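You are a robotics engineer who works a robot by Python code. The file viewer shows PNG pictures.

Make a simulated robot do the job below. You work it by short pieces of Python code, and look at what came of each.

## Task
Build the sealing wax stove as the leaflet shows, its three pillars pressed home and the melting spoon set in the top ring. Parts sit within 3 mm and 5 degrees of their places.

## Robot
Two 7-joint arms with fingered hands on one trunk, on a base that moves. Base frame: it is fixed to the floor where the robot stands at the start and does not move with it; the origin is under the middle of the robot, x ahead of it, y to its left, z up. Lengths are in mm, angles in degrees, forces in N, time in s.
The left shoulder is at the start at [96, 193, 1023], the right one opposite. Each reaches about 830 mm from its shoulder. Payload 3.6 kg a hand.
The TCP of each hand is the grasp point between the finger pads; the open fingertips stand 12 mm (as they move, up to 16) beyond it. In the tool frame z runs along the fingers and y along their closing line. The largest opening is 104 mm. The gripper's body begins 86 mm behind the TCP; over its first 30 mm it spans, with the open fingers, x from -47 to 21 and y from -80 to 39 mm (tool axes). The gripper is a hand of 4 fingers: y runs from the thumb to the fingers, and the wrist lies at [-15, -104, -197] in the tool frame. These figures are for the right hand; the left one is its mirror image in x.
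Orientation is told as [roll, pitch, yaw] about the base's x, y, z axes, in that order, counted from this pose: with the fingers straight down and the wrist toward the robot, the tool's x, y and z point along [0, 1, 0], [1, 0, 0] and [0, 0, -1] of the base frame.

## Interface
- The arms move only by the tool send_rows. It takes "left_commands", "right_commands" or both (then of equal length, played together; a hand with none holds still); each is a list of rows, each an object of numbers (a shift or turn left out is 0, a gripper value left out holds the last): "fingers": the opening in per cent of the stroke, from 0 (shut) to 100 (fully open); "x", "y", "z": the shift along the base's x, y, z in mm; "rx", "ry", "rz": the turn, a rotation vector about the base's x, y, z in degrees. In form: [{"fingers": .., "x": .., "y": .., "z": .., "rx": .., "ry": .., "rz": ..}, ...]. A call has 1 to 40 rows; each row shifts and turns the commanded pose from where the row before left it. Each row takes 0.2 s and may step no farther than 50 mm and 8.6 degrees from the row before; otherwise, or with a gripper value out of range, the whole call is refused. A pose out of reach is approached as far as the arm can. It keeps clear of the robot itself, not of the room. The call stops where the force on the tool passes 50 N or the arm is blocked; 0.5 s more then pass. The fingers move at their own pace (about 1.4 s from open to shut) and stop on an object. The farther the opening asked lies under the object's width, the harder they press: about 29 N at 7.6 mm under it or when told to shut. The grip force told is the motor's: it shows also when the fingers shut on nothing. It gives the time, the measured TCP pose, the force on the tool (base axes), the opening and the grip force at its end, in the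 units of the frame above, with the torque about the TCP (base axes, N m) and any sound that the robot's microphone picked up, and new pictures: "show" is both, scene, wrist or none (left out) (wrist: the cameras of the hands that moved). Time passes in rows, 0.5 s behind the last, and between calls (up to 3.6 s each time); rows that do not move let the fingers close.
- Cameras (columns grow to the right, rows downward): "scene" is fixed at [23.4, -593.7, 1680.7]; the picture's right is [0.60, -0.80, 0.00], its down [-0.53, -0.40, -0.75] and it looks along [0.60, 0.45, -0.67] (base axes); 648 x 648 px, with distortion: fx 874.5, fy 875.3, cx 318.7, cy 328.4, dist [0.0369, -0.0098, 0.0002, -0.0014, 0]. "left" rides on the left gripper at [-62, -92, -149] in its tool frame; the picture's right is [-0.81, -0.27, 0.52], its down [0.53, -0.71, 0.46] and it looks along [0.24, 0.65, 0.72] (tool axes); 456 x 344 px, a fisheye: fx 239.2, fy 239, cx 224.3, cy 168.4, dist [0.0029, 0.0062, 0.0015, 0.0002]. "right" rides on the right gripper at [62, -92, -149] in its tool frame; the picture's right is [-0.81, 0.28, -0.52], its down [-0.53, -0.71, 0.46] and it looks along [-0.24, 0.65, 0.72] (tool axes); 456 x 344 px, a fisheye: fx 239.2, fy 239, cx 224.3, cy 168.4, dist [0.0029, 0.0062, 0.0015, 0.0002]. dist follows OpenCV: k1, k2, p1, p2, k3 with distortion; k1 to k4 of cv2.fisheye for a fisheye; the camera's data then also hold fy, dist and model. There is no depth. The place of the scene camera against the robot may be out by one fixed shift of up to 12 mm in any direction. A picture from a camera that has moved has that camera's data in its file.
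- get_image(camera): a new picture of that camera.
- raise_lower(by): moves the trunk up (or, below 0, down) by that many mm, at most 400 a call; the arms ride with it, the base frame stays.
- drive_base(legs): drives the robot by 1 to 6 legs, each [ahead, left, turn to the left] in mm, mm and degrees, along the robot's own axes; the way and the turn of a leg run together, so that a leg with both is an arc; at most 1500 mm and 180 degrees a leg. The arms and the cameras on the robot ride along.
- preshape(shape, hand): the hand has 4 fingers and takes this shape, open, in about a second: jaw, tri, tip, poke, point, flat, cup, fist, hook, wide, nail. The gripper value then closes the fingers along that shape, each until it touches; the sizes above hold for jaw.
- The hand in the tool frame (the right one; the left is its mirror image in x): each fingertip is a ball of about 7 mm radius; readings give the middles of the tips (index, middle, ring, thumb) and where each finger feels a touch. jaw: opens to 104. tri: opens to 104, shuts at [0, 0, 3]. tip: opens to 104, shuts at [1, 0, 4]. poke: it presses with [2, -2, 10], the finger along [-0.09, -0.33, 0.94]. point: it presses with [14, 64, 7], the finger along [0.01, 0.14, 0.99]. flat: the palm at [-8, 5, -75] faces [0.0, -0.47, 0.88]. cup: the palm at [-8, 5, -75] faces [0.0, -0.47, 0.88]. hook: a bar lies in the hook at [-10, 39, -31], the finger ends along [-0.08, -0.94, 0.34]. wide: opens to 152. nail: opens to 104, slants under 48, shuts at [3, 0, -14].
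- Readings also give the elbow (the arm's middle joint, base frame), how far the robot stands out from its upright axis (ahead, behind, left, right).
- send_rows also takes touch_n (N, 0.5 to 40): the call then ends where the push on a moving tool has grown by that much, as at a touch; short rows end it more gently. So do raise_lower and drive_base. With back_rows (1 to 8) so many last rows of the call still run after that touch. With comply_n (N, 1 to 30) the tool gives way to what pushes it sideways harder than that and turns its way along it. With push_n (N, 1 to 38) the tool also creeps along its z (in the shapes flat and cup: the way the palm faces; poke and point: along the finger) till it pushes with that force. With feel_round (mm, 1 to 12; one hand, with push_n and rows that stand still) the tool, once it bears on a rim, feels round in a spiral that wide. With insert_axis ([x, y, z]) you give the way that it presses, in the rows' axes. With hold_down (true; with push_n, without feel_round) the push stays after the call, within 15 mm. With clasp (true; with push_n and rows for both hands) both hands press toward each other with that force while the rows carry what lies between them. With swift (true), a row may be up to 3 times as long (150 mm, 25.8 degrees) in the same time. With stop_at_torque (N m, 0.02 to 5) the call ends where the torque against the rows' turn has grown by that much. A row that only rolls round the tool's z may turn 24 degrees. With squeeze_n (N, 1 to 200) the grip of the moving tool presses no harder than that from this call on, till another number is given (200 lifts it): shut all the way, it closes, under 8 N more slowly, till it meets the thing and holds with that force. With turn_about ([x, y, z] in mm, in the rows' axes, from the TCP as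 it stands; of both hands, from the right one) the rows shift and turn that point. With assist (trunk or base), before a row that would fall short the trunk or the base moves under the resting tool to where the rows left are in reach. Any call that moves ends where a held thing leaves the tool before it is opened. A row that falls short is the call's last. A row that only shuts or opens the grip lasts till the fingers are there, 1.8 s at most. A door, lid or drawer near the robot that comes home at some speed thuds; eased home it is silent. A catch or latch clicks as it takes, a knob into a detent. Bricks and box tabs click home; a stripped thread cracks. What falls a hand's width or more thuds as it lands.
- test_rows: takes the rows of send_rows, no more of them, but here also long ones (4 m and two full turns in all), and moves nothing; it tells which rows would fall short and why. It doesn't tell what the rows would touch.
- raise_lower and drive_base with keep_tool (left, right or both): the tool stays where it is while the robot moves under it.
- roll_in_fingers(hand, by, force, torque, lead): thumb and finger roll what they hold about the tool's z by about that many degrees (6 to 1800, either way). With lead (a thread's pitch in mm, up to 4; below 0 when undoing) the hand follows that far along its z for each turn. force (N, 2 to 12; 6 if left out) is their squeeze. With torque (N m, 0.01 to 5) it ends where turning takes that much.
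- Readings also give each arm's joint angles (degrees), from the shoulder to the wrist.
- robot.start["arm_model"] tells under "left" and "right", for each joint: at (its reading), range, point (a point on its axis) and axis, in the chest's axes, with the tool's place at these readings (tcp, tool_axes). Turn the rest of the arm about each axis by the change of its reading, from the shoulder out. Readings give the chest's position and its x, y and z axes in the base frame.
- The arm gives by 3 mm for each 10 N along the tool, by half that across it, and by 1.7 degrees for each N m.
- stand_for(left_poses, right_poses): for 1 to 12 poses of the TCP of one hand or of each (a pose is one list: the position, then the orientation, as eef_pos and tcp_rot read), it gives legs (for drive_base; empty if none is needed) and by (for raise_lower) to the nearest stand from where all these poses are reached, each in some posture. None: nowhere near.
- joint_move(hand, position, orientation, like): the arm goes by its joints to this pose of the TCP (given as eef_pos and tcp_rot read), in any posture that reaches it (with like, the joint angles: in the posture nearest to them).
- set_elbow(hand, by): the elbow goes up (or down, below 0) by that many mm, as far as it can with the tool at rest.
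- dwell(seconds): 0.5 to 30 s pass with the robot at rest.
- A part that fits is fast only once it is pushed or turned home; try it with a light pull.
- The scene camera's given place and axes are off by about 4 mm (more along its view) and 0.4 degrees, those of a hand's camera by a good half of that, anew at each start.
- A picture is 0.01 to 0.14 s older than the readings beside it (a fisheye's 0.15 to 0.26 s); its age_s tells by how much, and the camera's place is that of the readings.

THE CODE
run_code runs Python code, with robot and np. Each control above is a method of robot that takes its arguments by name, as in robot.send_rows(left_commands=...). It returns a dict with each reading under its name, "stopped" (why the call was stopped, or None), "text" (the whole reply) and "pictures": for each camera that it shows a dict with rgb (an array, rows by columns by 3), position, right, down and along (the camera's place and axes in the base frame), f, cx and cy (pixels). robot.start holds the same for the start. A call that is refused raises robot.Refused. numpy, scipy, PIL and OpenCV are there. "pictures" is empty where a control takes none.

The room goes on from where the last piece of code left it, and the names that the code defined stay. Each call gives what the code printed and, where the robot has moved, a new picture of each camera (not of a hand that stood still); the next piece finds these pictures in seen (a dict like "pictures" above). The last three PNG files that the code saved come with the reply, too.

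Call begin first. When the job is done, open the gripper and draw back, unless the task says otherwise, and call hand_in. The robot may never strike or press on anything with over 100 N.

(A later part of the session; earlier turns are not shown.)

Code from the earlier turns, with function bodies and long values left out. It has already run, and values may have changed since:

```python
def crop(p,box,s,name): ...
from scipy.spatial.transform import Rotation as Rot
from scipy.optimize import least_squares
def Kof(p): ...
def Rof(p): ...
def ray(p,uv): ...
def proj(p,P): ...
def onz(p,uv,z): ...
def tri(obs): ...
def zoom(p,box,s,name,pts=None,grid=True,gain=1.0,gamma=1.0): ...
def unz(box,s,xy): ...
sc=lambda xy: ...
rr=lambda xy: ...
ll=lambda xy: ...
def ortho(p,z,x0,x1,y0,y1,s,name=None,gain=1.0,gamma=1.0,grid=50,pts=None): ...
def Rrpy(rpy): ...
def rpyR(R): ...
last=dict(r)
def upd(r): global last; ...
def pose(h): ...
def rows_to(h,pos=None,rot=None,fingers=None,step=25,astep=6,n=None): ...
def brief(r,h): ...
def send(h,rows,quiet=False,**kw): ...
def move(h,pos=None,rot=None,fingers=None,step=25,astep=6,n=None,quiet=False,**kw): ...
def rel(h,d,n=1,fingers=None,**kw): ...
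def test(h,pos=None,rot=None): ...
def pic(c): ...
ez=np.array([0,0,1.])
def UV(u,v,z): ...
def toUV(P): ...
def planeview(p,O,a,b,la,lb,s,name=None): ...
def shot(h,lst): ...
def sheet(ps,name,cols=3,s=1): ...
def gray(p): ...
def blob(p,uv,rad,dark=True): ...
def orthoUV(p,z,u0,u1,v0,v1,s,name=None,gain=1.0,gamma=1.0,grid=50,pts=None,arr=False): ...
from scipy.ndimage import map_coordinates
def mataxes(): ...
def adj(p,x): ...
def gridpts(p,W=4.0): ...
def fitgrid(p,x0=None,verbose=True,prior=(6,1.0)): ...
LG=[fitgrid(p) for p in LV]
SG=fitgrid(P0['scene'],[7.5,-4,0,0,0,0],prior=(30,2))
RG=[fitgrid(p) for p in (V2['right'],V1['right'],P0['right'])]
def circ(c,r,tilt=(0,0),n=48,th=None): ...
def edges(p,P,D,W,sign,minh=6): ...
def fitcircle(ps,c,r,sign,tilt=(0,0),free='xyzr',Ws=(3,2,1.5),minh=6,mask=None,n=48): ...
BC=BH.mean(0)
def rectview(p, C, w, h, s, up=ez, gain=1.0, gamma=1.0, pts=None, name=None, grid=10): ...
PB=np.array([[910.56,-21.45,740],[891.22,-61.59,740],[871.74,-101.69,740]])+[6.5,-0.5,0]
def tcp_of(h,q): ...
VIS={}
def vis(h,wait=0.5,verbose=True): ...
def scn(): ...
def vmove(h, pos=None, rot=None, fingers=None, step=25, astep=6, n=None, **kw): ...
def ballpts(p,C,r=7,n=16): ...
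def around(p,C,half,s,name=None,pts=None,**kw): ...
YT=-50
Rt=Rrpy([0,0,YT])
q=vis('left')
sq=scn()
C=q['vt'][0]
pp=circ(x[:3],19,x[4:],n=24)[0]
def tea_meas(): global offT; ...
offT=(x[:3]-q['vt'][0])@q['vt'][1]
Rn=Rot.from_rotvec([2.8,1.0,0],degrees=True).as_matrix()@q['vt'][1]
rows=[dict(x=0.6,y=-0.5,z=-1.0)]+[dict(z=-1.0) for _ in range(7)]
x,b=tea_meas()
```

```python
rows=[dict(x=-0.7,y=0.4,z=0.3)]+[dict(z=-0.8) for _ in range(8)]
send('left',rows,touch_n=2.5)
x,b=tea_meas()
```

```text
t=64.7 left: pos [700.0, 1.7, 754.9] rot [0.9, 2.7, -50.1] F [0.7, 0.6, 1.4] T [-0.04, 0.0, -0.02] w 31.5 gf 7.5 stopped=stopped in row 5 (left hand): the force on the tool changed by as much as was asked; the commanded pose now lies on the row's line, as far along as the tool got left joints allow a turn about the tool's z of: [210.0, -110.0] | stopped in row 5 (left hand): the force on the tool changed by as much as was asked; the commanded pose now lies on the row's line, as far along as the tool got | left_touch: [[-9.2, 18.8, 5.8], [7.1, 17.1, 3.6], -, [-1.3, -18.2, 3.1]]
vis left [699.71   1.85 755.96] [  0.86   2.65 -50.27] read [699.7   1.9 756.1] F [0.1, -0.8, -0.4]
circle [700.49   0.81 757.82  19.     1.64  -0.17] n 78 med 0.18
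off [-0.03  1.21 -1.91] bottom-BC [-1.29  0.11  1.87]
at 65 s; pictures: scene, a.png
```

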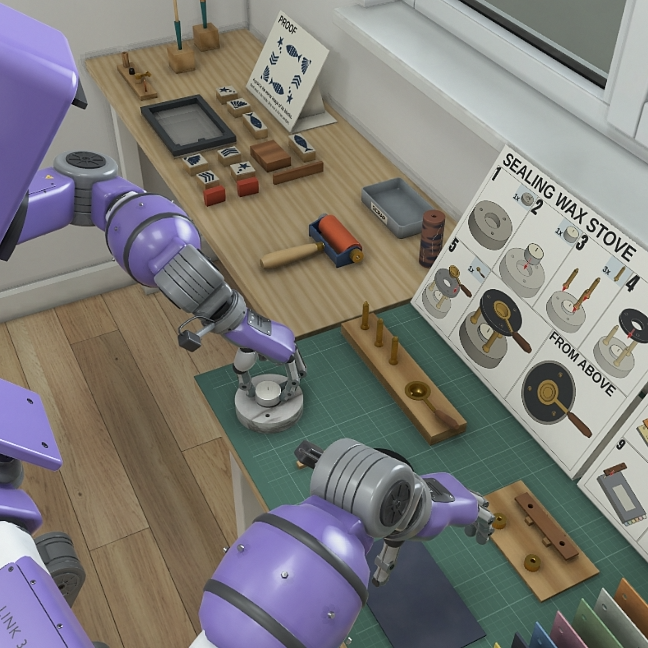

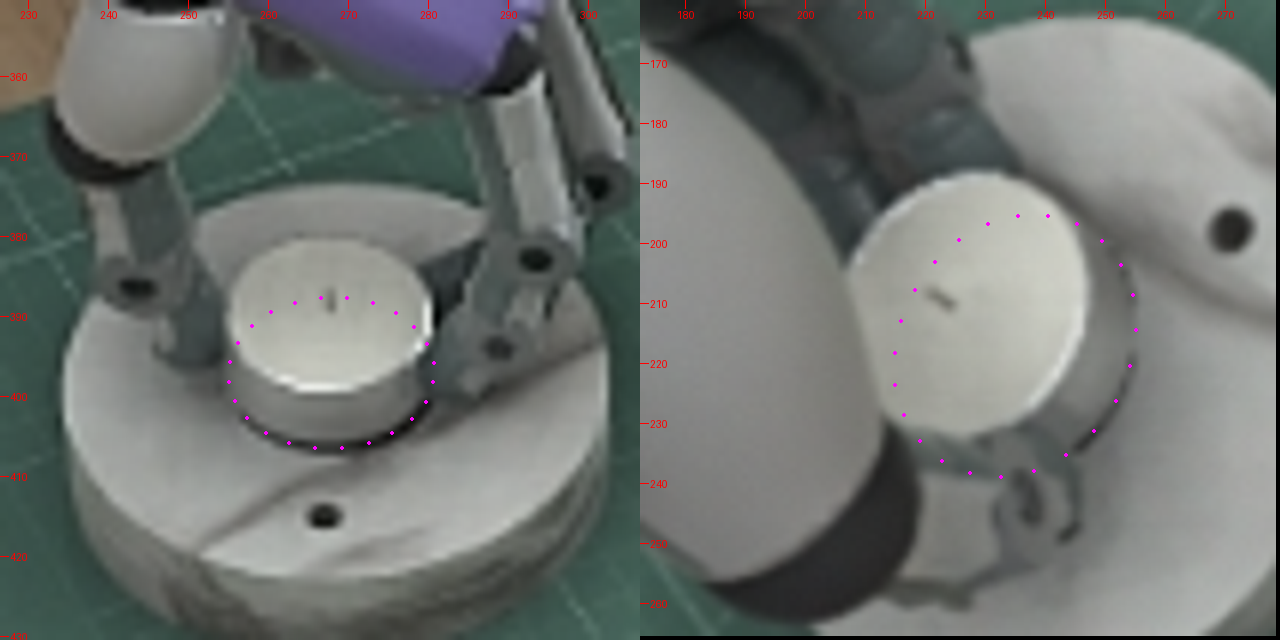

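```python
r=send('left',[dict(fingers=20)],squeeze_n=14)
r=send('left',[dict(x=0.0)]*3,push_n=4,feel_round=2,insert_axis=[0,0,-1])
x,b=tea_meas()
```

```text
t=65.8 left: pos [699.6, 1.9, 755.9] rot [0.9, 2.8, -50.1] F [0.2, 0.0, 0.1] T [0.02, 0.01, -0.01] w 31.4 gf 10.1 stopped=None left joints allow a turn about the tool's z of: [210.0, -110.0] | left_mean force: [-0.06, -0.26, 0.15] | left_touch: [[-8.0, 17.6, 4.2], [6.6, 16.4, 3.4], -, [0.2, -17.4, 3.1]]
t=82.8 left: pos [699.0, -0.7, 755.9] rot [0.9, 2.7, -50.1] F [0.6, 0.1, -0.5] T [0.0, 0.0, 0.05] w 28.6 gf 14.2 stopped=None left joints allow a turn about the tool's z of: [210.0, -120.0] | the left tool went since the first touch: [-0.9, -1.0, 1.2] | left_mean force: [0.08, 0.13, 1.97] | left_touch: [[-8.1, 17.5, 4.4], [7.0, 15.8, 3.5], -, [-0.9, -17.5, 2.6]]
vis left [699.42   1.63 756.72] [  0.89   2.71 -50.24] read [699.2  -0.6 756.1] F [0.0, -0.3, 0.4]
circle [700.62  -0.3  756.46  19.     1.64  -0.42] n 73 med 0.19
off [-0.33  2.26  0.16] bottom-BC [-1.09 -1.01  0.51]
at 83 s; pictures: scene, a.png
```

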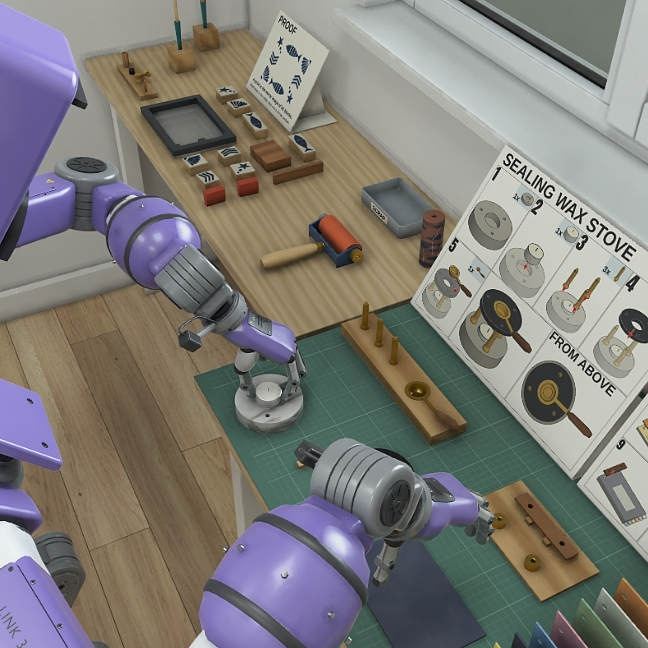

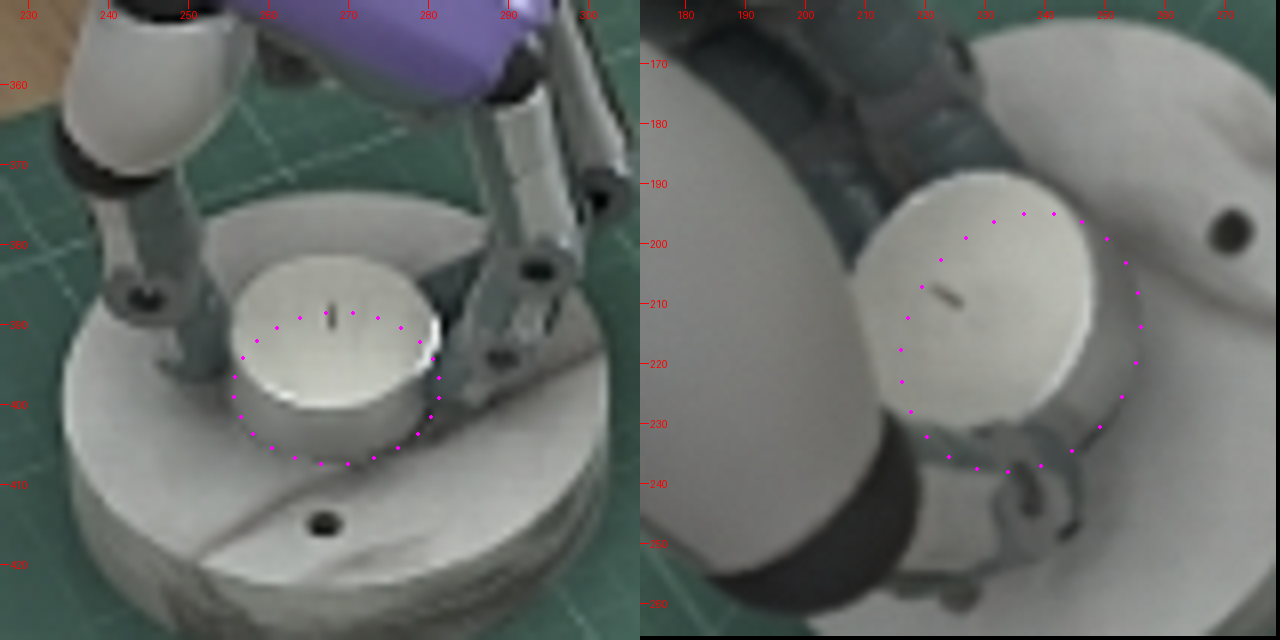

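```python
q=VIS['left']; sq=scn(); tp,tR=q['vt']
tips=np.array([[-8.8,22.3,4.1],[8.7,21.5,4],[0,-23.8,2.7]])
TW=tp+tips@tR.T; print(TW,last['left_fingertips'])
foot=TW.copy(); foot[:,2]=BC[2]
pts=np.r_[ballpts(sq,TW[[0,2]]),proj(sq,foot)]
sheet([around(sq,tp,30,12,gamma=0.8),around(sq,tp,30,12,pts=pts,gamma=0.8)],'a.png',cols=2)
xb2=fitcircle([q,sq],BC,50.15,-1,free='xy')
```

```text
[[706.83 -20.92 751.44]
 [719.78  -9.13 751.84]
 [684.17  20.03 755.15]] [[-9.2, 22.7, 4.0], [9.0, 20.9, 4.6], [24.3, -4.3, -65.4], [0.0, -22.5, 3.5]]
circle [701.89   1.1  740.45  50.15   0.     0.  ] n 78 med 0.1
at 83 s; pictures: a.png
```

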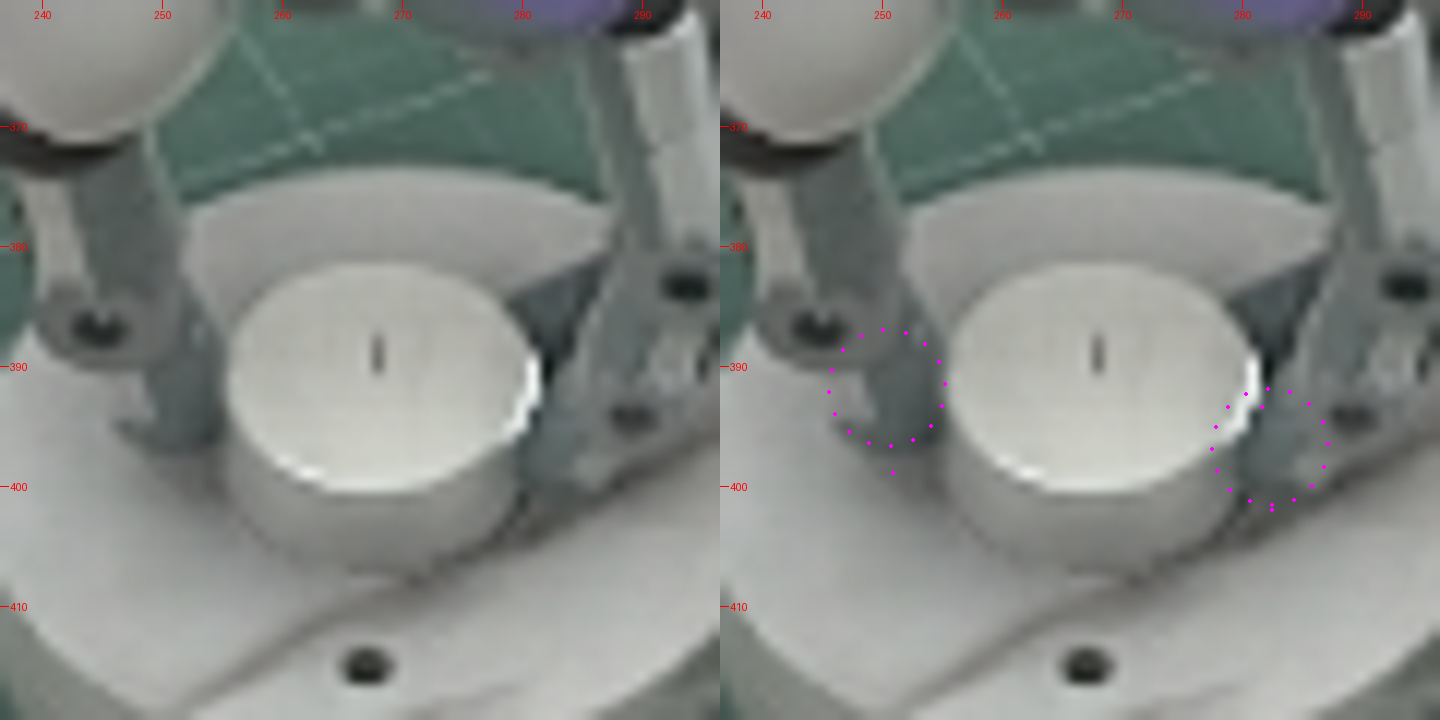

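```python
rel('left',[0,0,1.5]); rel('left',[1.2,1.0,0]); x,b=tea_meas()
for i in range(5):
    r=rel('left',[0,0,-0.9],quiet=True); r=upd(robot.dwell(seconds=0.5))
    print(r['left_eef_pos'],r['left_ft_force'],r['left_ft_torque'],[l for l in r['text'].split('\n') if 'touch' in l or 'mean' in l])
    if r['left_ft_force'][2]>4: break
x,b=tea_meas()
```

```text
t=83.7 left: pos [699.1, 1.1, 757.9] rot [0.9, 2.8, -50.1] F [0.5, 0.3, -0.2] T [0.01, 0.0, -0.03] w 29.1 gf 9.6 stopped=None left joints allow a turn about the tool's z of: [210.0, -120.0] | left_touch: [[-8.0, 18.3, 3.7], [7.2, 15.7, 4.7], -, [-1.3, -18.4, 4.0]]
t=84.2 left: pos [700.5, 2.7, 759.7] rot [0.9, 2.7, -50.1] F [-0.3, 0.0, 0.6] T [-0.03, 0.0, 0.0] w 29.1 gf 9.8 stopped=None left joints allow a turn about the tool's z of: [210.0, -120.0] | left_touch: [[-8.2, 18.3, 3.8], [7.0, 16.1, 3.9], -, [-0.4, -18.4, 2.8]]
vis left [700.41   3.68 759.13] [  0.88   2.68 -50.25] read [700.4   2.6 759.5] F [0.8, -0.2, -0.2]
circle [701.51   2.19 759.25  19.     1.19  -0.82] n 72 med 0.14
off [-0.1   1.84 -0.2 ] bottom-BC [-0.09  1.37  3.31]
[700.5, 1.9, 758.1] [-0.5, -0.3, 0.1] [0.0, -0.02, -0.01] ['left_mean force: [0.17, 0.17, -0.13]', 'left_touch: [[-7.6, 17.7, 4.2], [7.7, 15.9, 4.1], -, [0.7, -17.0, 3.3]]', 'right_mean force: [0.23, -0.06, -0.12]']
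[700.4, 2.7, 756.2] [-0.9, 0.0, -0.2] [0.0, 0.0, 0.0] ['left_mean force: [0.12, 0.14, -0.2]', 'left_touch: [[-7.6, 18.3, 4.0], [7.8, 15.9, 4.5], -, [-0.5, -18.1, 3.2]]', 'right_mean force: [0.05, 0.25, -0.47]']
[700.0, 2.0, 755.3] [0.0, 0.4, 0.3] [-0.01, 0.01, -0.01] ['left_mean force: [-0.02, -0.02, 0.38]', 'left_touch: [[-8.6, 18.4, 5.3], [6.5, 16.2, 3.9], -, [-0.2, -18.5, 2.8]]', 'right_mean force: [0.01, 0.18, 0.17]']
[700.3, 2.8, 755.5] [-0.6, 0.3, 0.5] [0.02, -0.01, -0.01] ['left_mean force: [0.12, 0.41, 0.97]', 'left_touch: [[-9.8, 19.0, 3.7], [6.6, 16.2, 3.5], -, [-1.7, -18.2, 2.9]]', 'right_mean force: [0.06, 0.01, 0.15]']
[701.7, 2.1, 754.8] [-1.0, 1.7, 4.5] [-0.06, -0.03, -0.02] ['left_mean force: [-0.07, 1.67, 4.07]', 'left_touch: [[-9.5, 18.6, 5.3], [7.0, 16.0, 3.4], -, [-0.2, -17.8, 3.1]]', 'right_mean force: [-0.08, 0.02, 0.24]']
vis left [700.72   1.63 755.29] [  0.84   2.51 -50.27] read [701.7   2.2 754.8] F [-0.3, 1.9, 4.4]
circle [701.41   0.16 755.84  19.     0.22   0.43] n 73 med 0.14
off [-0.4   1.54 -0.63] bottom-BC [-0.53 -0.93 -0.11]
at 90 s; pictures: scene, a.png
```

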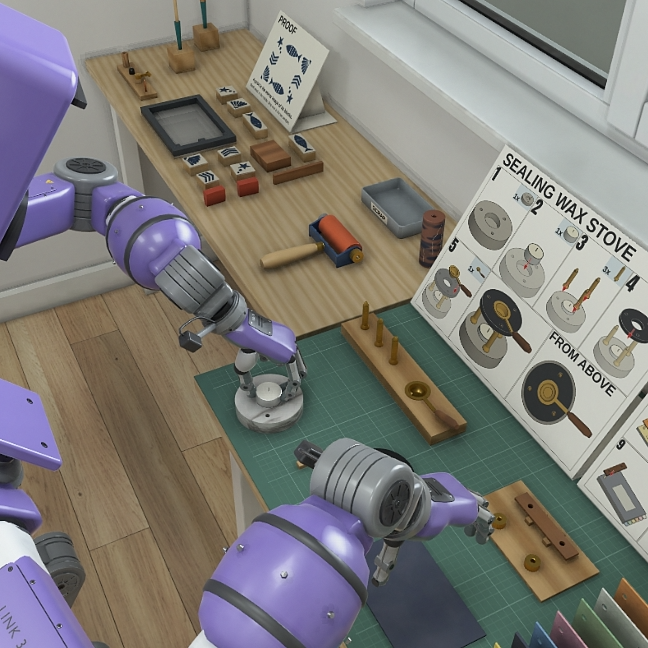

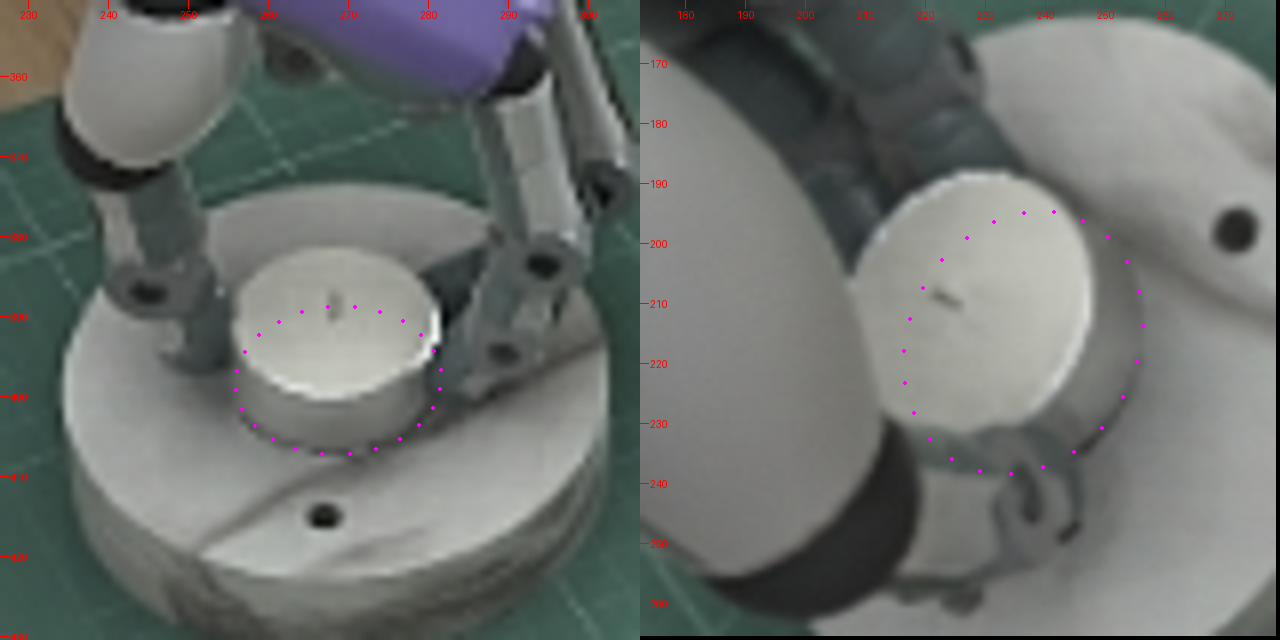

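```python
def ft(h,n=5):
    F=[];T=[]
    for i in range(n):
        r=upd(robot.dwell(seconds=0.5)); T.append(r[h+'_ft_torque']); F.append(r[h+'_mean force'])
    return np.mean(F,0),np.mean(T,0)
def contact(F,T,rz):
    T=T*1000
    return np.array([(rz*F[0]-T[1])/F[2],(T[0]+rz*F[1])/F[2]])
for i in range(4):
    F,T=ft('left',3); c=contact(F,T,-15); print('F',F,'T',T*1000,'contact',c)
    if F[2]<1.5: break
    d=-(c-np.array([0.7,-1.4])); d=d/np.linalg.norm(d)*0.45
    rel('left',[d[0],d[1],0],quiet=True); vis('left',wait=0)
x,b=tea_meas()
```

```text
F [-0.58  1.48  3.79] T [-73.33  -6.67  -3.33] contact [  4.04 -25.24]
vis left [700.73   1.61 755.29] [  0.83   2.51 -50.27] read [701.7   2.1 754.8] F [-0.5, 2.0, 3.7]
F [-0.49  1.27  3.92] T [-63.33 -23.33  -0.  ] contact [  7.82 -21.03]
vis left [700.73   1.6  755.3 ] [  0.84   2.52 -50.26] read [701.6   2.7 754.9] F [0.0, 0.2, 3.7]
F [-0.37 -0.84  4.  ] T [-126.67   13.33  -20.  ] contact [ -1.95 -28.5 ]
vis left [700.67   2.22 755.3 ] [  0.75   2.38 -50.32] read [700.6   1.8 755.6] F [-0.5, -2.5, 4.3]
F [-0.01 -1.73  3.93] T [-130.    -10.    -26.67] contact [  2.6  -26.51]
vis left [700.6    2.65 755.34] [  0.73   2.35 -50.34] read [700.4   2.3 754.7] F [-0.9, -1.2, 1.8]
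vis left [700.61   3.7  755.47] [  0.8    2.49 -50.3 ] read [700.5   2.4 754.7] F [-0.6, -1.5, 1.9]
circle [701.42   1.77 755.88  19.     0.34   0.95] n 77 med 0.19
off [-0.61  1.98 -0.51] bottom-BC [-0.66  0.72 -0.06]
at 99 s; pictures: scene, a.png
```

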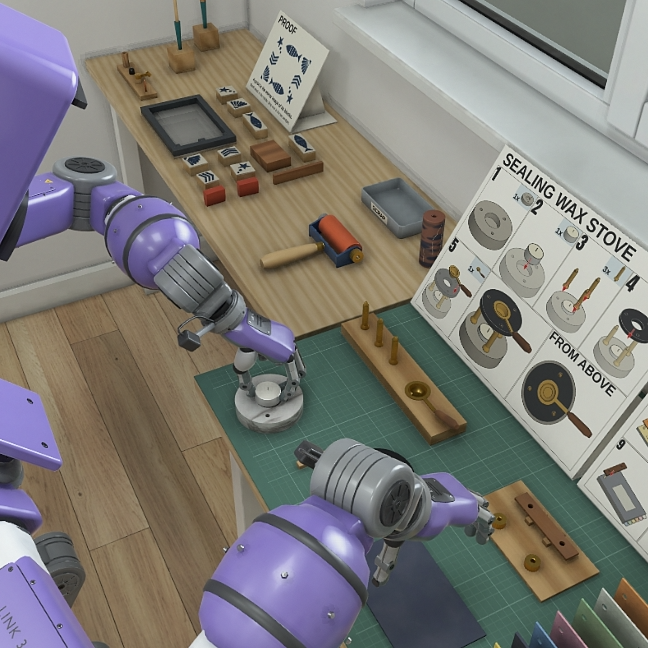

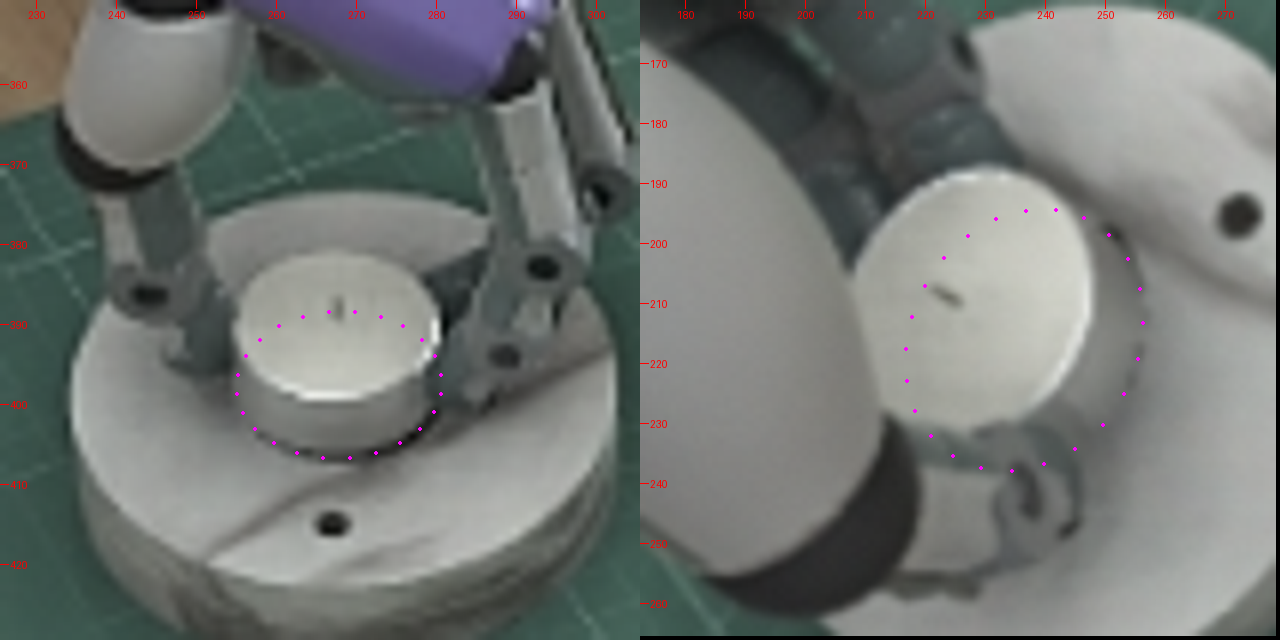

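```python
F,T=ft('left',6); print(F,T*1000,contact(F,T,-15)); print([l for l in last['text'].split('\n') if 'touch' in l])
rel('left',[0,0,3],n=2); F0,T0=ft('left',6); print('free',F0,T0*1000)
print(contact(F-F0,T-T0,-15))
```

```text
[-0.2  -1.03  2.62] [-86.67 -26.67  -8.33] [ 11.35 -27.15]
['left_touch: [[-9.3, 18.7, 6.2], [7.7, 16.3, 3.7], -, [-1.0, -18.7, 3.4]]']
t=102.5 left: pos [702.4, 4.5, 756.9] rot [0.9, 2.8, -50.1] F [-0.3, -0.3, 0.5] T [-0.01, 0.0, 0.0] w 31.9 gf 10.5 stopped=None left joints allow a turn about the tool's z of: [210.0, -110.0] | left_touch: [[-7.8, 18.7, 3.8], [6.9, 16.6, 2.7], -, [-1.4, -17.4, 3.8]]
free [ 0.09 -0.04 -0.08] [13.33  1.67  0.  ]
[ 12.12 -31.51]
at 106 s; pictures: scene
```

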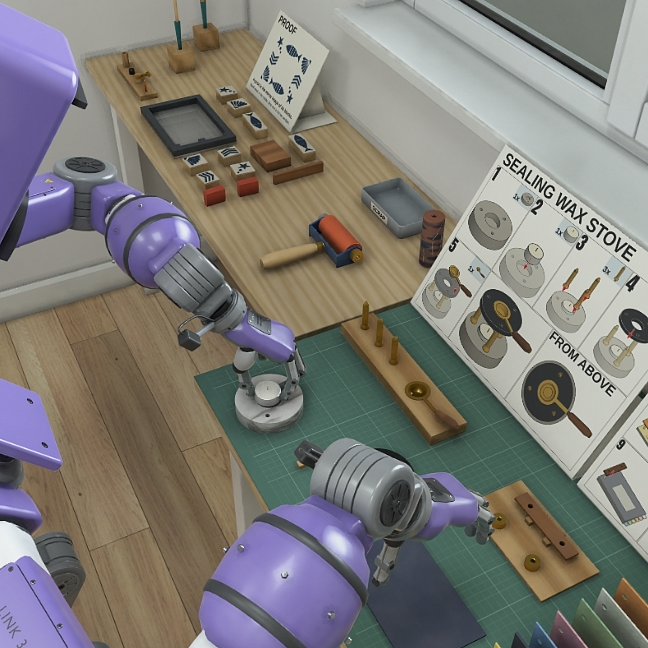

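```python
q=vis('left')
offT=np.array([-0.3,1.8,-0.6])
Rn=Rrpy([-0.2,-0.3,-50.3])
nT=Rn@q['vt'][1].T@Rot.from_rotvec([0.7,0.2,0],degrees=True).apply(ez); print(nT)
tgt=BC+[0,0,2.0]+15.5*nT-Rn@offT
vmove('left',tgt,Rn,n=3,touch_n=3); x,b=tea_meas()
```

```text
vis left [700.51   3.87 756.48] [  0.9    2.68 -50.25] read [702.4   4.3 757. ] F [-0.3, -0.4, 0.2]
[-0.02  0.04  1.  ]
t=107.0 left: pos [701.0, 2.7, 757.3] rot [-0.2, -0.4, -50.3] F [1.0, -0.2, -0.5] T [-0.01, 0.0, 0.04] w 30.5 gf 10.3 stopped=None left joints allow a turn about the tool's z of: [220.0, -110.0] | left_touch: [[-6.6, 17.5, 3.4], [7.3, 15.2, 2.7], -, [-0.2, -17.7, 3.3]]
vis left [700.47   3.26 757.09] [ -0.24  -0.36 -50.28] read [700.9   2.7 757.2] F [-0.1, 0.2, 0.0]
circle [701.29   1.48 757.69  19.    -0.5   -1.29] n 73 med 0.14
off [-0.51  1.89 -0.59] bottom-BC [-0.18  0.2   1.75]
at 107 s; pictures: scene, left, a.png
```

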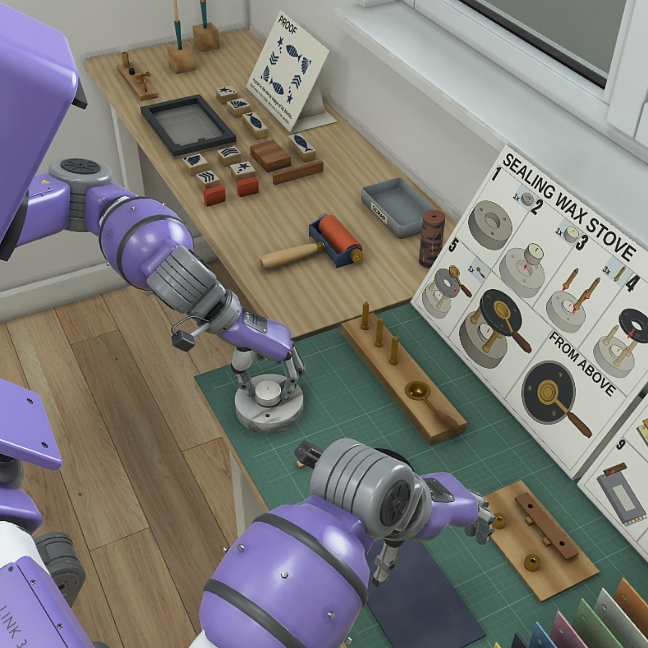

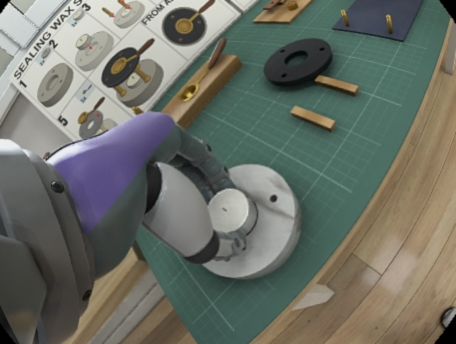

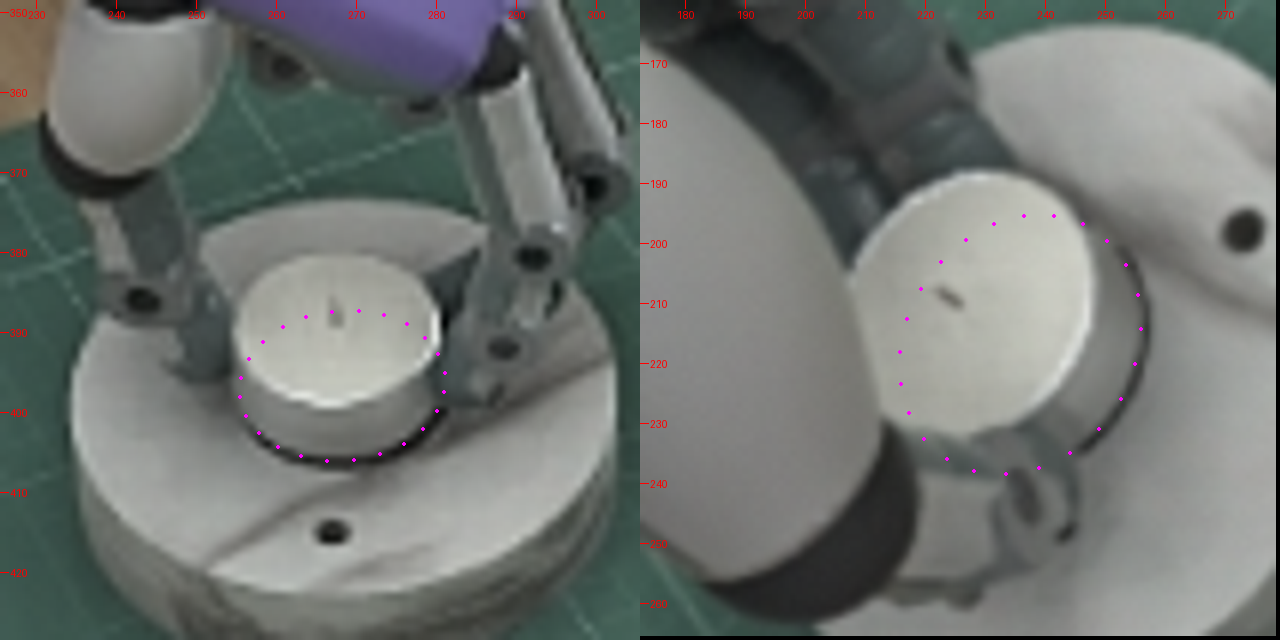

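```python
send('left',[dict(z=-0.7) for _ in range(9)],touch_n=2.5)
x,b=tea_meas(); F,T=ft('left',2); print(F,T)
```

```text
t=109.6 left: pos [700.8, 2.6, 754.5] rot [-0.2, -0.3, -50.3] F [0.6, 0.6, 1.3] T [0.02, 0.01, -0.01] w 31.0 gf 12.3 stopped=stopped in row 8 (left hand): the force on the tool changed by as much as was asked; the commanded pose now lies on the row's line, as far along as the tool got left joints allow a turn about the tool's z of: [220.0, -110.0] | stopped in row 8 (left hand): the force on the tool changed by as much as was asked; the commanded pose now lies on the row's line, as far along as the tool got | left_touch: [[-8.6, 17.9, 4.1], [7.3, 17.0, 2.8], -, [0.2, -18.5, 2.7]]
vis left [700.57   3.39 754.5 ] [ -0.24  -0.3  -50.27] read [700.9   2.4 754.6] F [-0.5, -0.6, -0.5]
circle [701.17   1.67 755.26  19.    -1.21  -0.62] n 77 med 0.15
off [-0.64  1.7  -0.75] bottom-BC [-0.48  0.2  -0.69]
[0.05 0.   0.15] [ 0.01 -0.01  0.02]
at 111 s; pictures: scene, a.png
```

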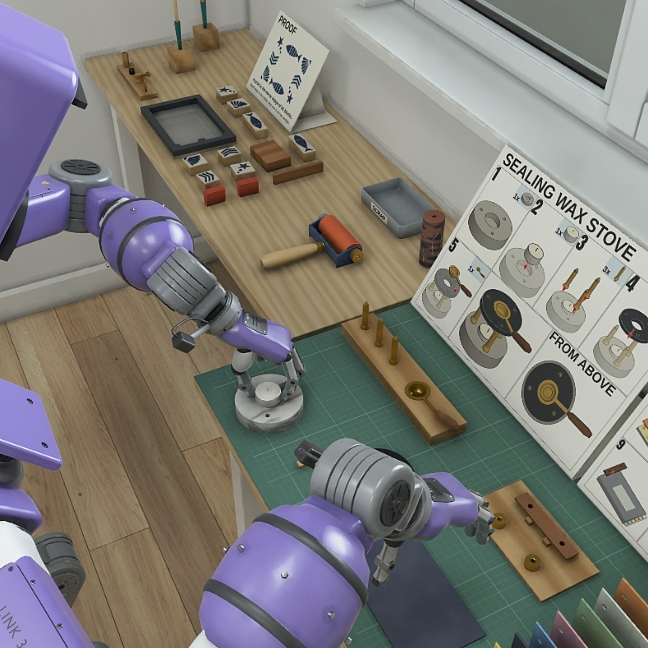

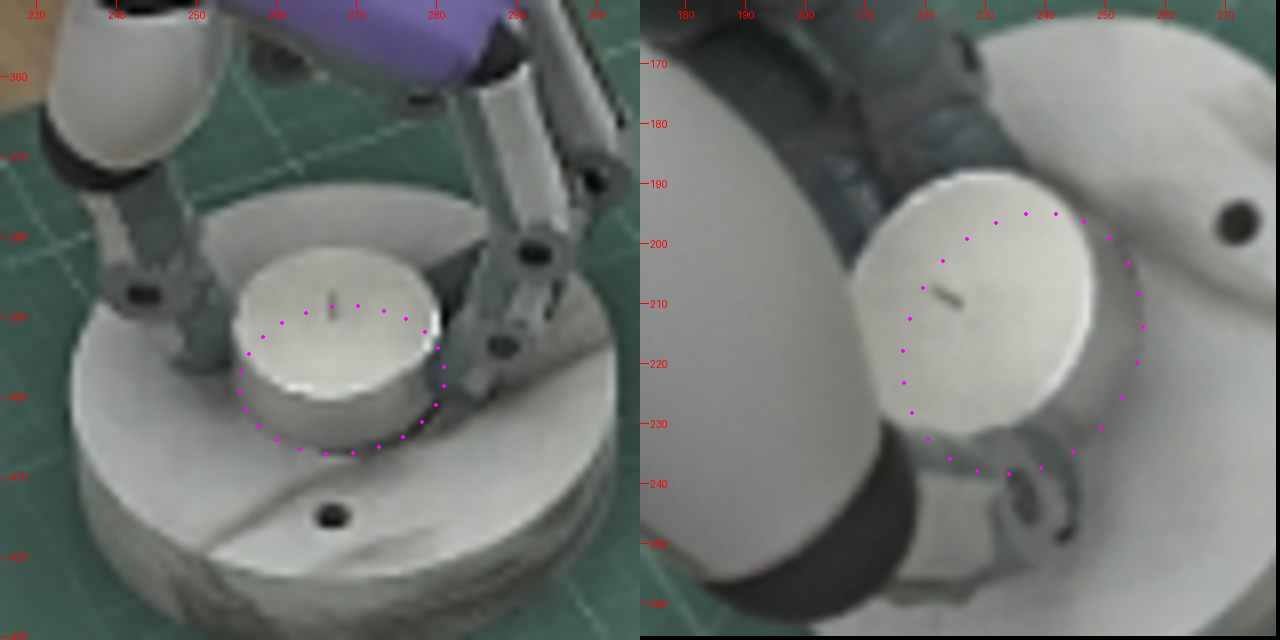

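```python
send('left',[dict(fingers=20)],squeeze_n=2)
send('left',[dict(fingers=41)])
rel('left',[0,0,30],n=3,fingers=45)
q=vis('left'); sq=scn()
x=fitcircle([q,sq],BC+[0,0,5.6],19,-1,free='xyzab',Ws=(2,1.5,1))
sheet([around(sq,BC,40,8),around(q,BC,53,6)],'a.png',cols=2)
```

```text
t=111.8 left: pos [701.0, 2.4, 754.9] rot [-0.2, -0.4, -50.3] F [0.8, -0.3, 0.8] T [0.0, -0.03, -0.04] w 30.2 gf 3.2 stopped=None left joints allow a turn about the tool's z of: [220.0, -110.0] | left_mean force: [0.03, -0.22, 0.2] | left_touch: [[-7.9, 18.0, 4.7], [6.8, 16.8, 5.8], -, [-2.9, -19.9, 3.5]]
t=113.3 left: pos [700.7, 2.5, 754.8] rot [-0.2, -0.4, -50.3] F [-0.2, -0.7, 0.9] T [-0.01, 0.01, 0.03] w 43.9 gf 0.1 stopped=None left joints allow a turn about the tool's z of: [220.0, -110.0] | left_mean force: [0.05, -0.09, 0.68] | left_touch: [-, -, -, [-4.2, -33.5, 11.8]]
t=114.4 left: pos [700.3, 2.9, 784.1] rot [-0.3, -0.4, -50.2] F [-0.2, 0.5, -0.2] T [0.03, 0.0, 0.01] w 45.5 gf 0.0 stopped=None left joints allow a turn about the tool's z of: [220.0, -110.0]
vis left [700.42   2.87 785.22] [ -0.26  -0.32 -50.26] read [700.4   2.8 784.1] F [-0.3, -0.1, -0.6]
circle [701.31   0.19 745.75  19.    -1.9    0.22] n 86 med 0.19
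at 115 s; pictures: scene, left, a.png
```

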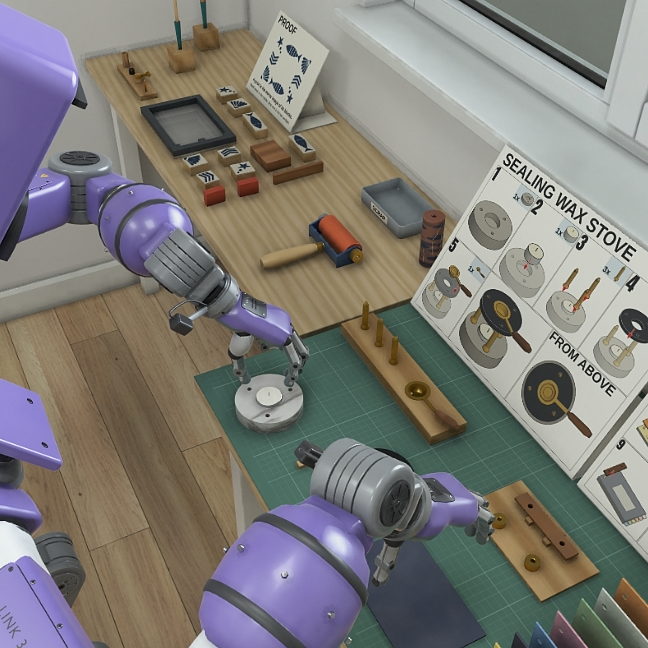

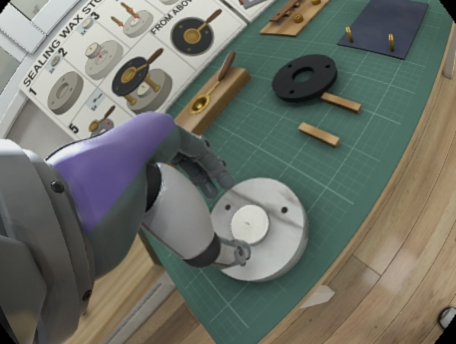

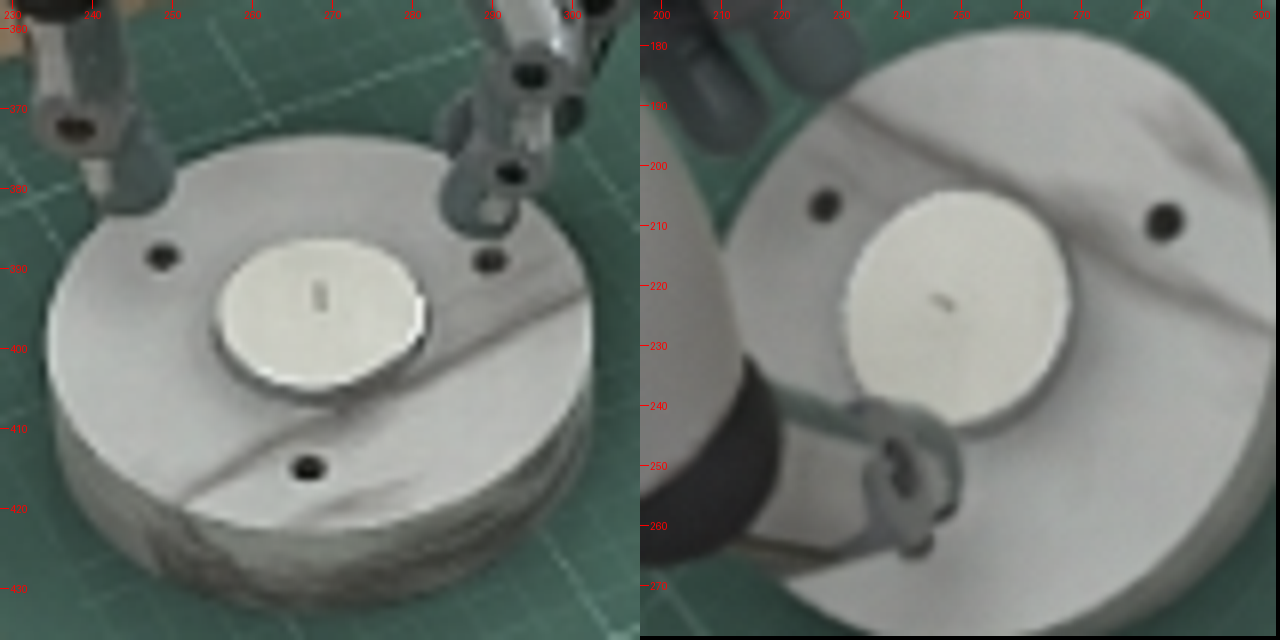

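```python
def brass(p):
    a=p['rgb'].astype(float)+8
    return np.log(a[...,0]/a[...,2])*0.6+np.log(a[...,1]/a[...,2])*0.4-0.5*np.log(a.mean(2)/100)
def rodmids(p,B,ax,hs,r=4.6,W=2.5,feat=brass):
    f=feat(p); out=[]
    for h in hs:
        c=B+ax*h; d=c-p['position']; a=np.cross(d,ax); a/=np.linalg.norm(a)
        ns=np.arange(-r-W-1,r+W+1.01,0.1)
        v=np.mean([map_coordinates(f,proj(p,c+ax*dh+ns[:,None]*a).T[::-1],order=3,mode='nearest') for dh in(-1,0,1)],0)
        g=np.gradient(v); 
        i=np.argmax(np.where(np.abs(ns+r)<W,g,-9)); j=np.argmax(np.where(np.abs(ns-r)<W,-g,-9))
        w=ns[j]-ns[i]
        if abs(w-2*r)<1.5 and min(g[i],-g[j])>0.005: out.append((h,proj(p,c+a*(ns[i]+ns[j])/2),w))
    return out
def fitrod(ps,B,ax=ez,hs=np.arange(12,44,2.),tiltfree=True,verbose=True,r=4.6):
    B=np.array(B,float); ax=np.array(ax,float)
    for W in(3,2):
        O=[(p,rodmids(p,B,ax,hs[k] if isinstance(hs,list) else hs,r=r,W=W)) for k,p in enumerate(ps)]
        def mk(x):
            a=ax+np.r_[x[2:],0]*0.01; return B+np.r_[x[:2],0],a/np.linalg.norm(a)
        def res(x):
            b,a=mk(x); out=[]
            for p,o in O:
                if len(o)<2: continue
                h=np.array([t[0] for t in o]);U=np.array([t[1] for t in o])
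                c=proj(p,b+h[:,None]*a);t=proj(p,b+(h[:,None]+1)*a)-c;t/=np.linalg.norm(t,axis=1)[:,None]
                out.append((U-c)[:,0]*t[:,1]-(U-c)[:,1]*t[:,0])
            return np.r_[np.concatenate(out),x[2:]*(0.01 if tiltfree else 100),x[:2]*0.01]
        s=least_squares(res,np.zeros(4),loss='soft_l1',f_scale=0.2); B,ax=mk(s.x)
    if verbose: print('rod',B,'tilt deg',np.degrees(ax[:2]),'n',[len(o) for p,o in O],'w',np.round(np.median([t[2] for p,o in O for t in o]),2),'med',np.round(np.median(np.abs(s.fun)),2))
    return B,ax
PB[:,2]=737
for k in range(3):
    fitrod([SG,RG[0],LG[0],LG[1],LG[3],LG[4],LG[5]],PB[k])
    PB[k]=fitrod([SG,RG[0],LG[0],LG[1],LG[3],LG[4],LG[5]],PB[k],tiltfree=False)[0]
print([toUV(p) for p in PB])
```

```text
rod [916.77 -22.26 737.  ] tilt deg [0.68 0.01] n [16, 16, 0, 1, 6, 9, 11] w 8.4 med 0.08
rod [917.11 -22.27 737.  ] tilt deg [ 0. -0.] n [16, 16, 0, 2, 6, 10, 11] w 8.4 med 0.07
rod [896.63 -62.37 737.  ] tilt deg [ 1.15 -0.09] n [16, 14, 8, 6, 13, 9, 9] w 8.4 med 0.07
rod [897.13 -62.42 737.  ] tilt deg [0. 0.] n [16, 13, 8, 5, 13, 9, 9] w 8.4 med 0.08
rod [ 876.88 -102.59  737.  ] tilt deg [ 0.39 -0.14] n [16, 14, 10, 10, 15, 12, 15] w 8.3 med 0.09
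rod [ 877.07 -102.66  737.  ] tilt deg [ 0. -0.] n [16, 14, 10, 10, 15, 12, 15] w 8.3 med 0.08
[array([825.88, 399.4 , 737.  ]), array([826.46, 354.56, 737.  ]), array([827.01, 309.6 , 737.  ])]
at 115 s; pictures: none, as the robot has not moved
```

```python
YP=-26.5
Rp=Rrpy([0,0,YP])
def over_pillar(k):
    g=np.r_[PB[k][:2],0]-Rp@np.array([0,2.0,0])
    p=VIS['left']['vt'][0]
    if p[2]<822: vmove('left',np.r_[p[:2],830],None,quiet=True); vis('left',verbose=False)
    vmove('left',g+[0,0,825],Rp,fingers=28,step=20,quiet=True); vis('left')
    vmove('left',g+[0,0,800],Rp,step=8,touch_n=3,quiet=True); vis('left')
    vmove('left',g+[0,0,776],Rp,step=6,touch_n=3); q=vis('left')
    for i in range(3):
        if np.linalg.norm(q['vt'][0][:2]-g[:2])<0.6: break
        vmove('left',g+[0,0,776],None,quiet=True); q=vis('left')
    print('target',g)
    return q
q=over_pillar(2); sq=scn(); C=q['vt'][0]
sheet([around(sq,C,40,8),around(q,C,53,6)],'a.png',cols=2)
```

```text
vis left [ 874.25 -101.39  826.3 ] [  0.17  -0.28 -26.58] read [ 875.3 -102.   826.5] F [-0.1, -0.4, 0.2]
vis left [ 877.75 -101.57  800.26] [  0.05  -0.01 -26.26] read [ 877.8 -102.8  799.7] F [-0.9, 0.0, -0.1]
t=122.7 left: pos [875.0, -103.4, 774.0] rot [0.2, 0.3, -26.2] F [0.2, -0.2, 0.5] T [-0.04, 0.02, 0.0] w 28.5 gf 0.1 stopped=None left joints allow a turn about the tool's z of: [70.0, -60.0]
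vis left [ 874.99 -102.6   774.56] [  0.04  -0.02 -26.27] read [ 875.  -103.3  773.7] F [-0.1, 0.5, 0.6]
vis left [ 875.87 -101.93  776.62] [  0.04  -0.02 -26.26] read [ 876.1 -102.   776.5] F [0.5, -0.4, 1.0]
vis left [ 875.81 -101.96  775.58] [  0.05  -0.02 -26.27] read [ 876.3 -102.   775. ] F [0.1, 0.1, 0.7]
target [ 875.28 -101.77    0.  ]
at 125 s; pictures: scene, left, a.png
```

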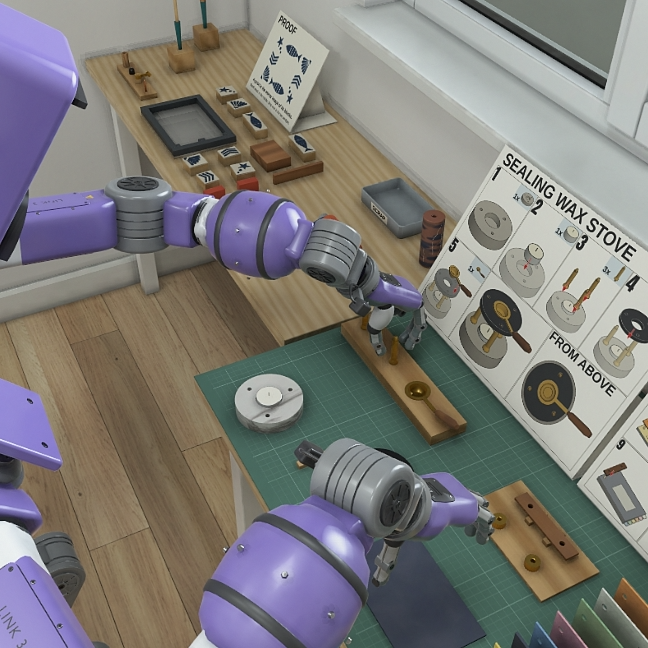

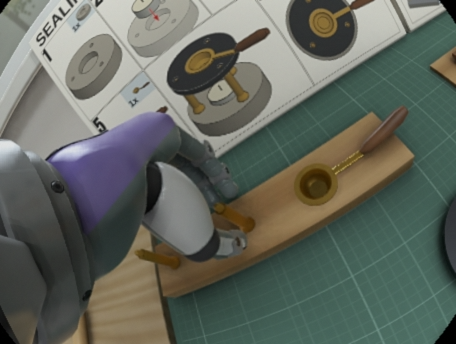

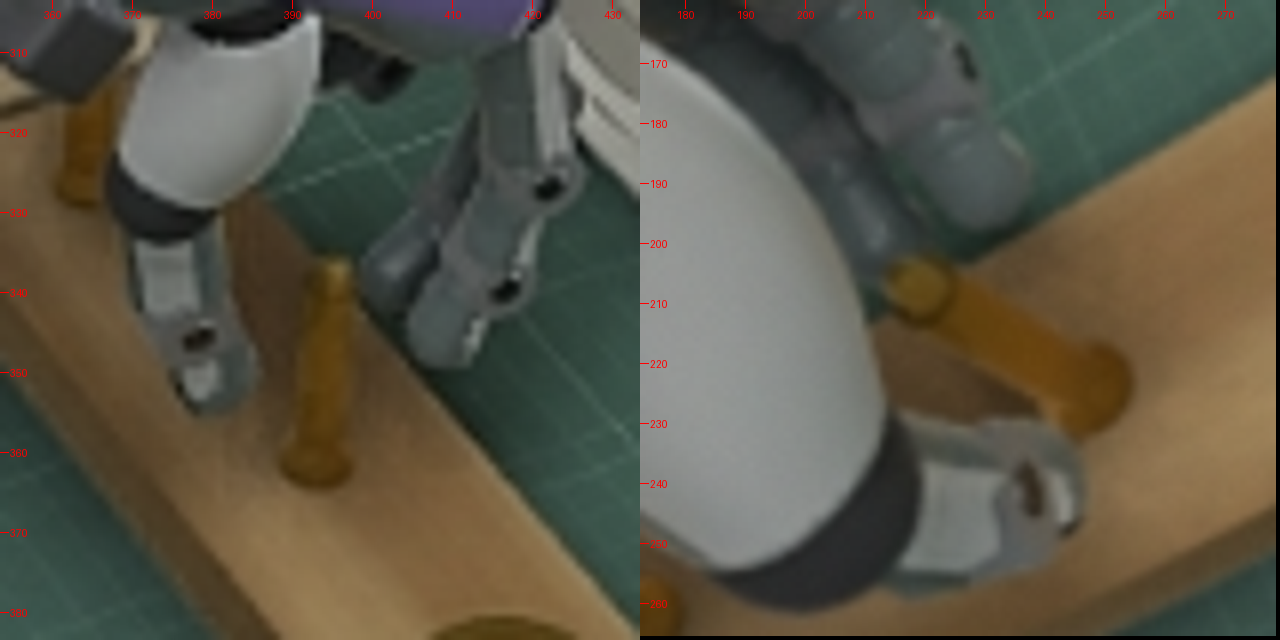

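```python
r=send('left',[dict(fingers=0)],squeeze_n=6); print(r['left_fingertips'])
F,T=ft('left',2); print(F,T,last['left_grip_width'],last['left_fingertips'])
r=send('left',[dict(fingers=0)],squeeze_n=15); print(r['left_fingertips'])
F,T=ft('left',2); print(F,T,last['left_grip_width'])
q=vis('left'); sq=scn(); C=q['vt'][0]
fitrod([q,sq],PB[2],hs=np.arange(10,30,2.))
sheet([around(sq,C,40,8),around(q,C,53,6)],'a.png',cols=2)
```

```text
t=126.9 left: pos [876.2, -102.0, 775.1] rot [0.1, 0.3, -26.2] F [-0.8, -0.1, 0.2] T [-0.02, 0.0, 0.02] w 0.0 gf 4.4 stopped=None left joints allow a turn about the tool's z of: [70.0, -50.0] | left_mean force: [-0.01, -0.09, 0.04] | left_touch: [[-5.1, 1.7, 2.4], [3.1, 2.9, 2.9], -, [0.6, -3.9, 3.3]]
[[-10.2, 3.2, 4.0], [8.6, 5.1, 4.7], [25.2, -6.7, -60.6], [0.7, -10.4, 3.1]]
[ 0.33 -0.12 -0.11] [ 0.04 -0.01  0.02] 0.0 [[-10.2, 3.2, 4.0], [8.6, 5.1, 4.7], [25.7, -4.9, -62.6], [0.7, -10.4, 3.1]]
t=128.6 left: pos [876.2, -101.9, 774.9] rot [0.1, 0.3, -26.2] F [-0.2, 0.3, 0.6] T [0.01, -0.03, -0.04] w 0.0 gf 10.3 stopped=None left joints allow a turn about the tool's z of: [70.0, -50.0] | left_mean force: [-0.34, -0.57, 0.29] | left_touch: [[-4.7, 0.6, 2.4], [4.7, 1.2, 3.3], -, [0.5, -3.2, 3.3]]
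[[-10.1, 0.7, 3.7], [10.4, 3.7, 3.2], [25.1, -5.5, -63.6], [1.0, -8.1, 1.8]]
[-0.07  0.35 -0.41] [0.01 0.02 0.01] 0.0
vis left [ 875.82 -101.87  775.48] [  0.07   0.01 -26.27] read [ 876.3 -101.9  774.9] F [-0.9, -0.2, -0.6]
rod [877.43 -99.76 737.  ] tilt deg [ 2.17 -3.17] n [6, 4] w 9.35 med 0.14
at 130 s; pictures: scene, left, a.png
```

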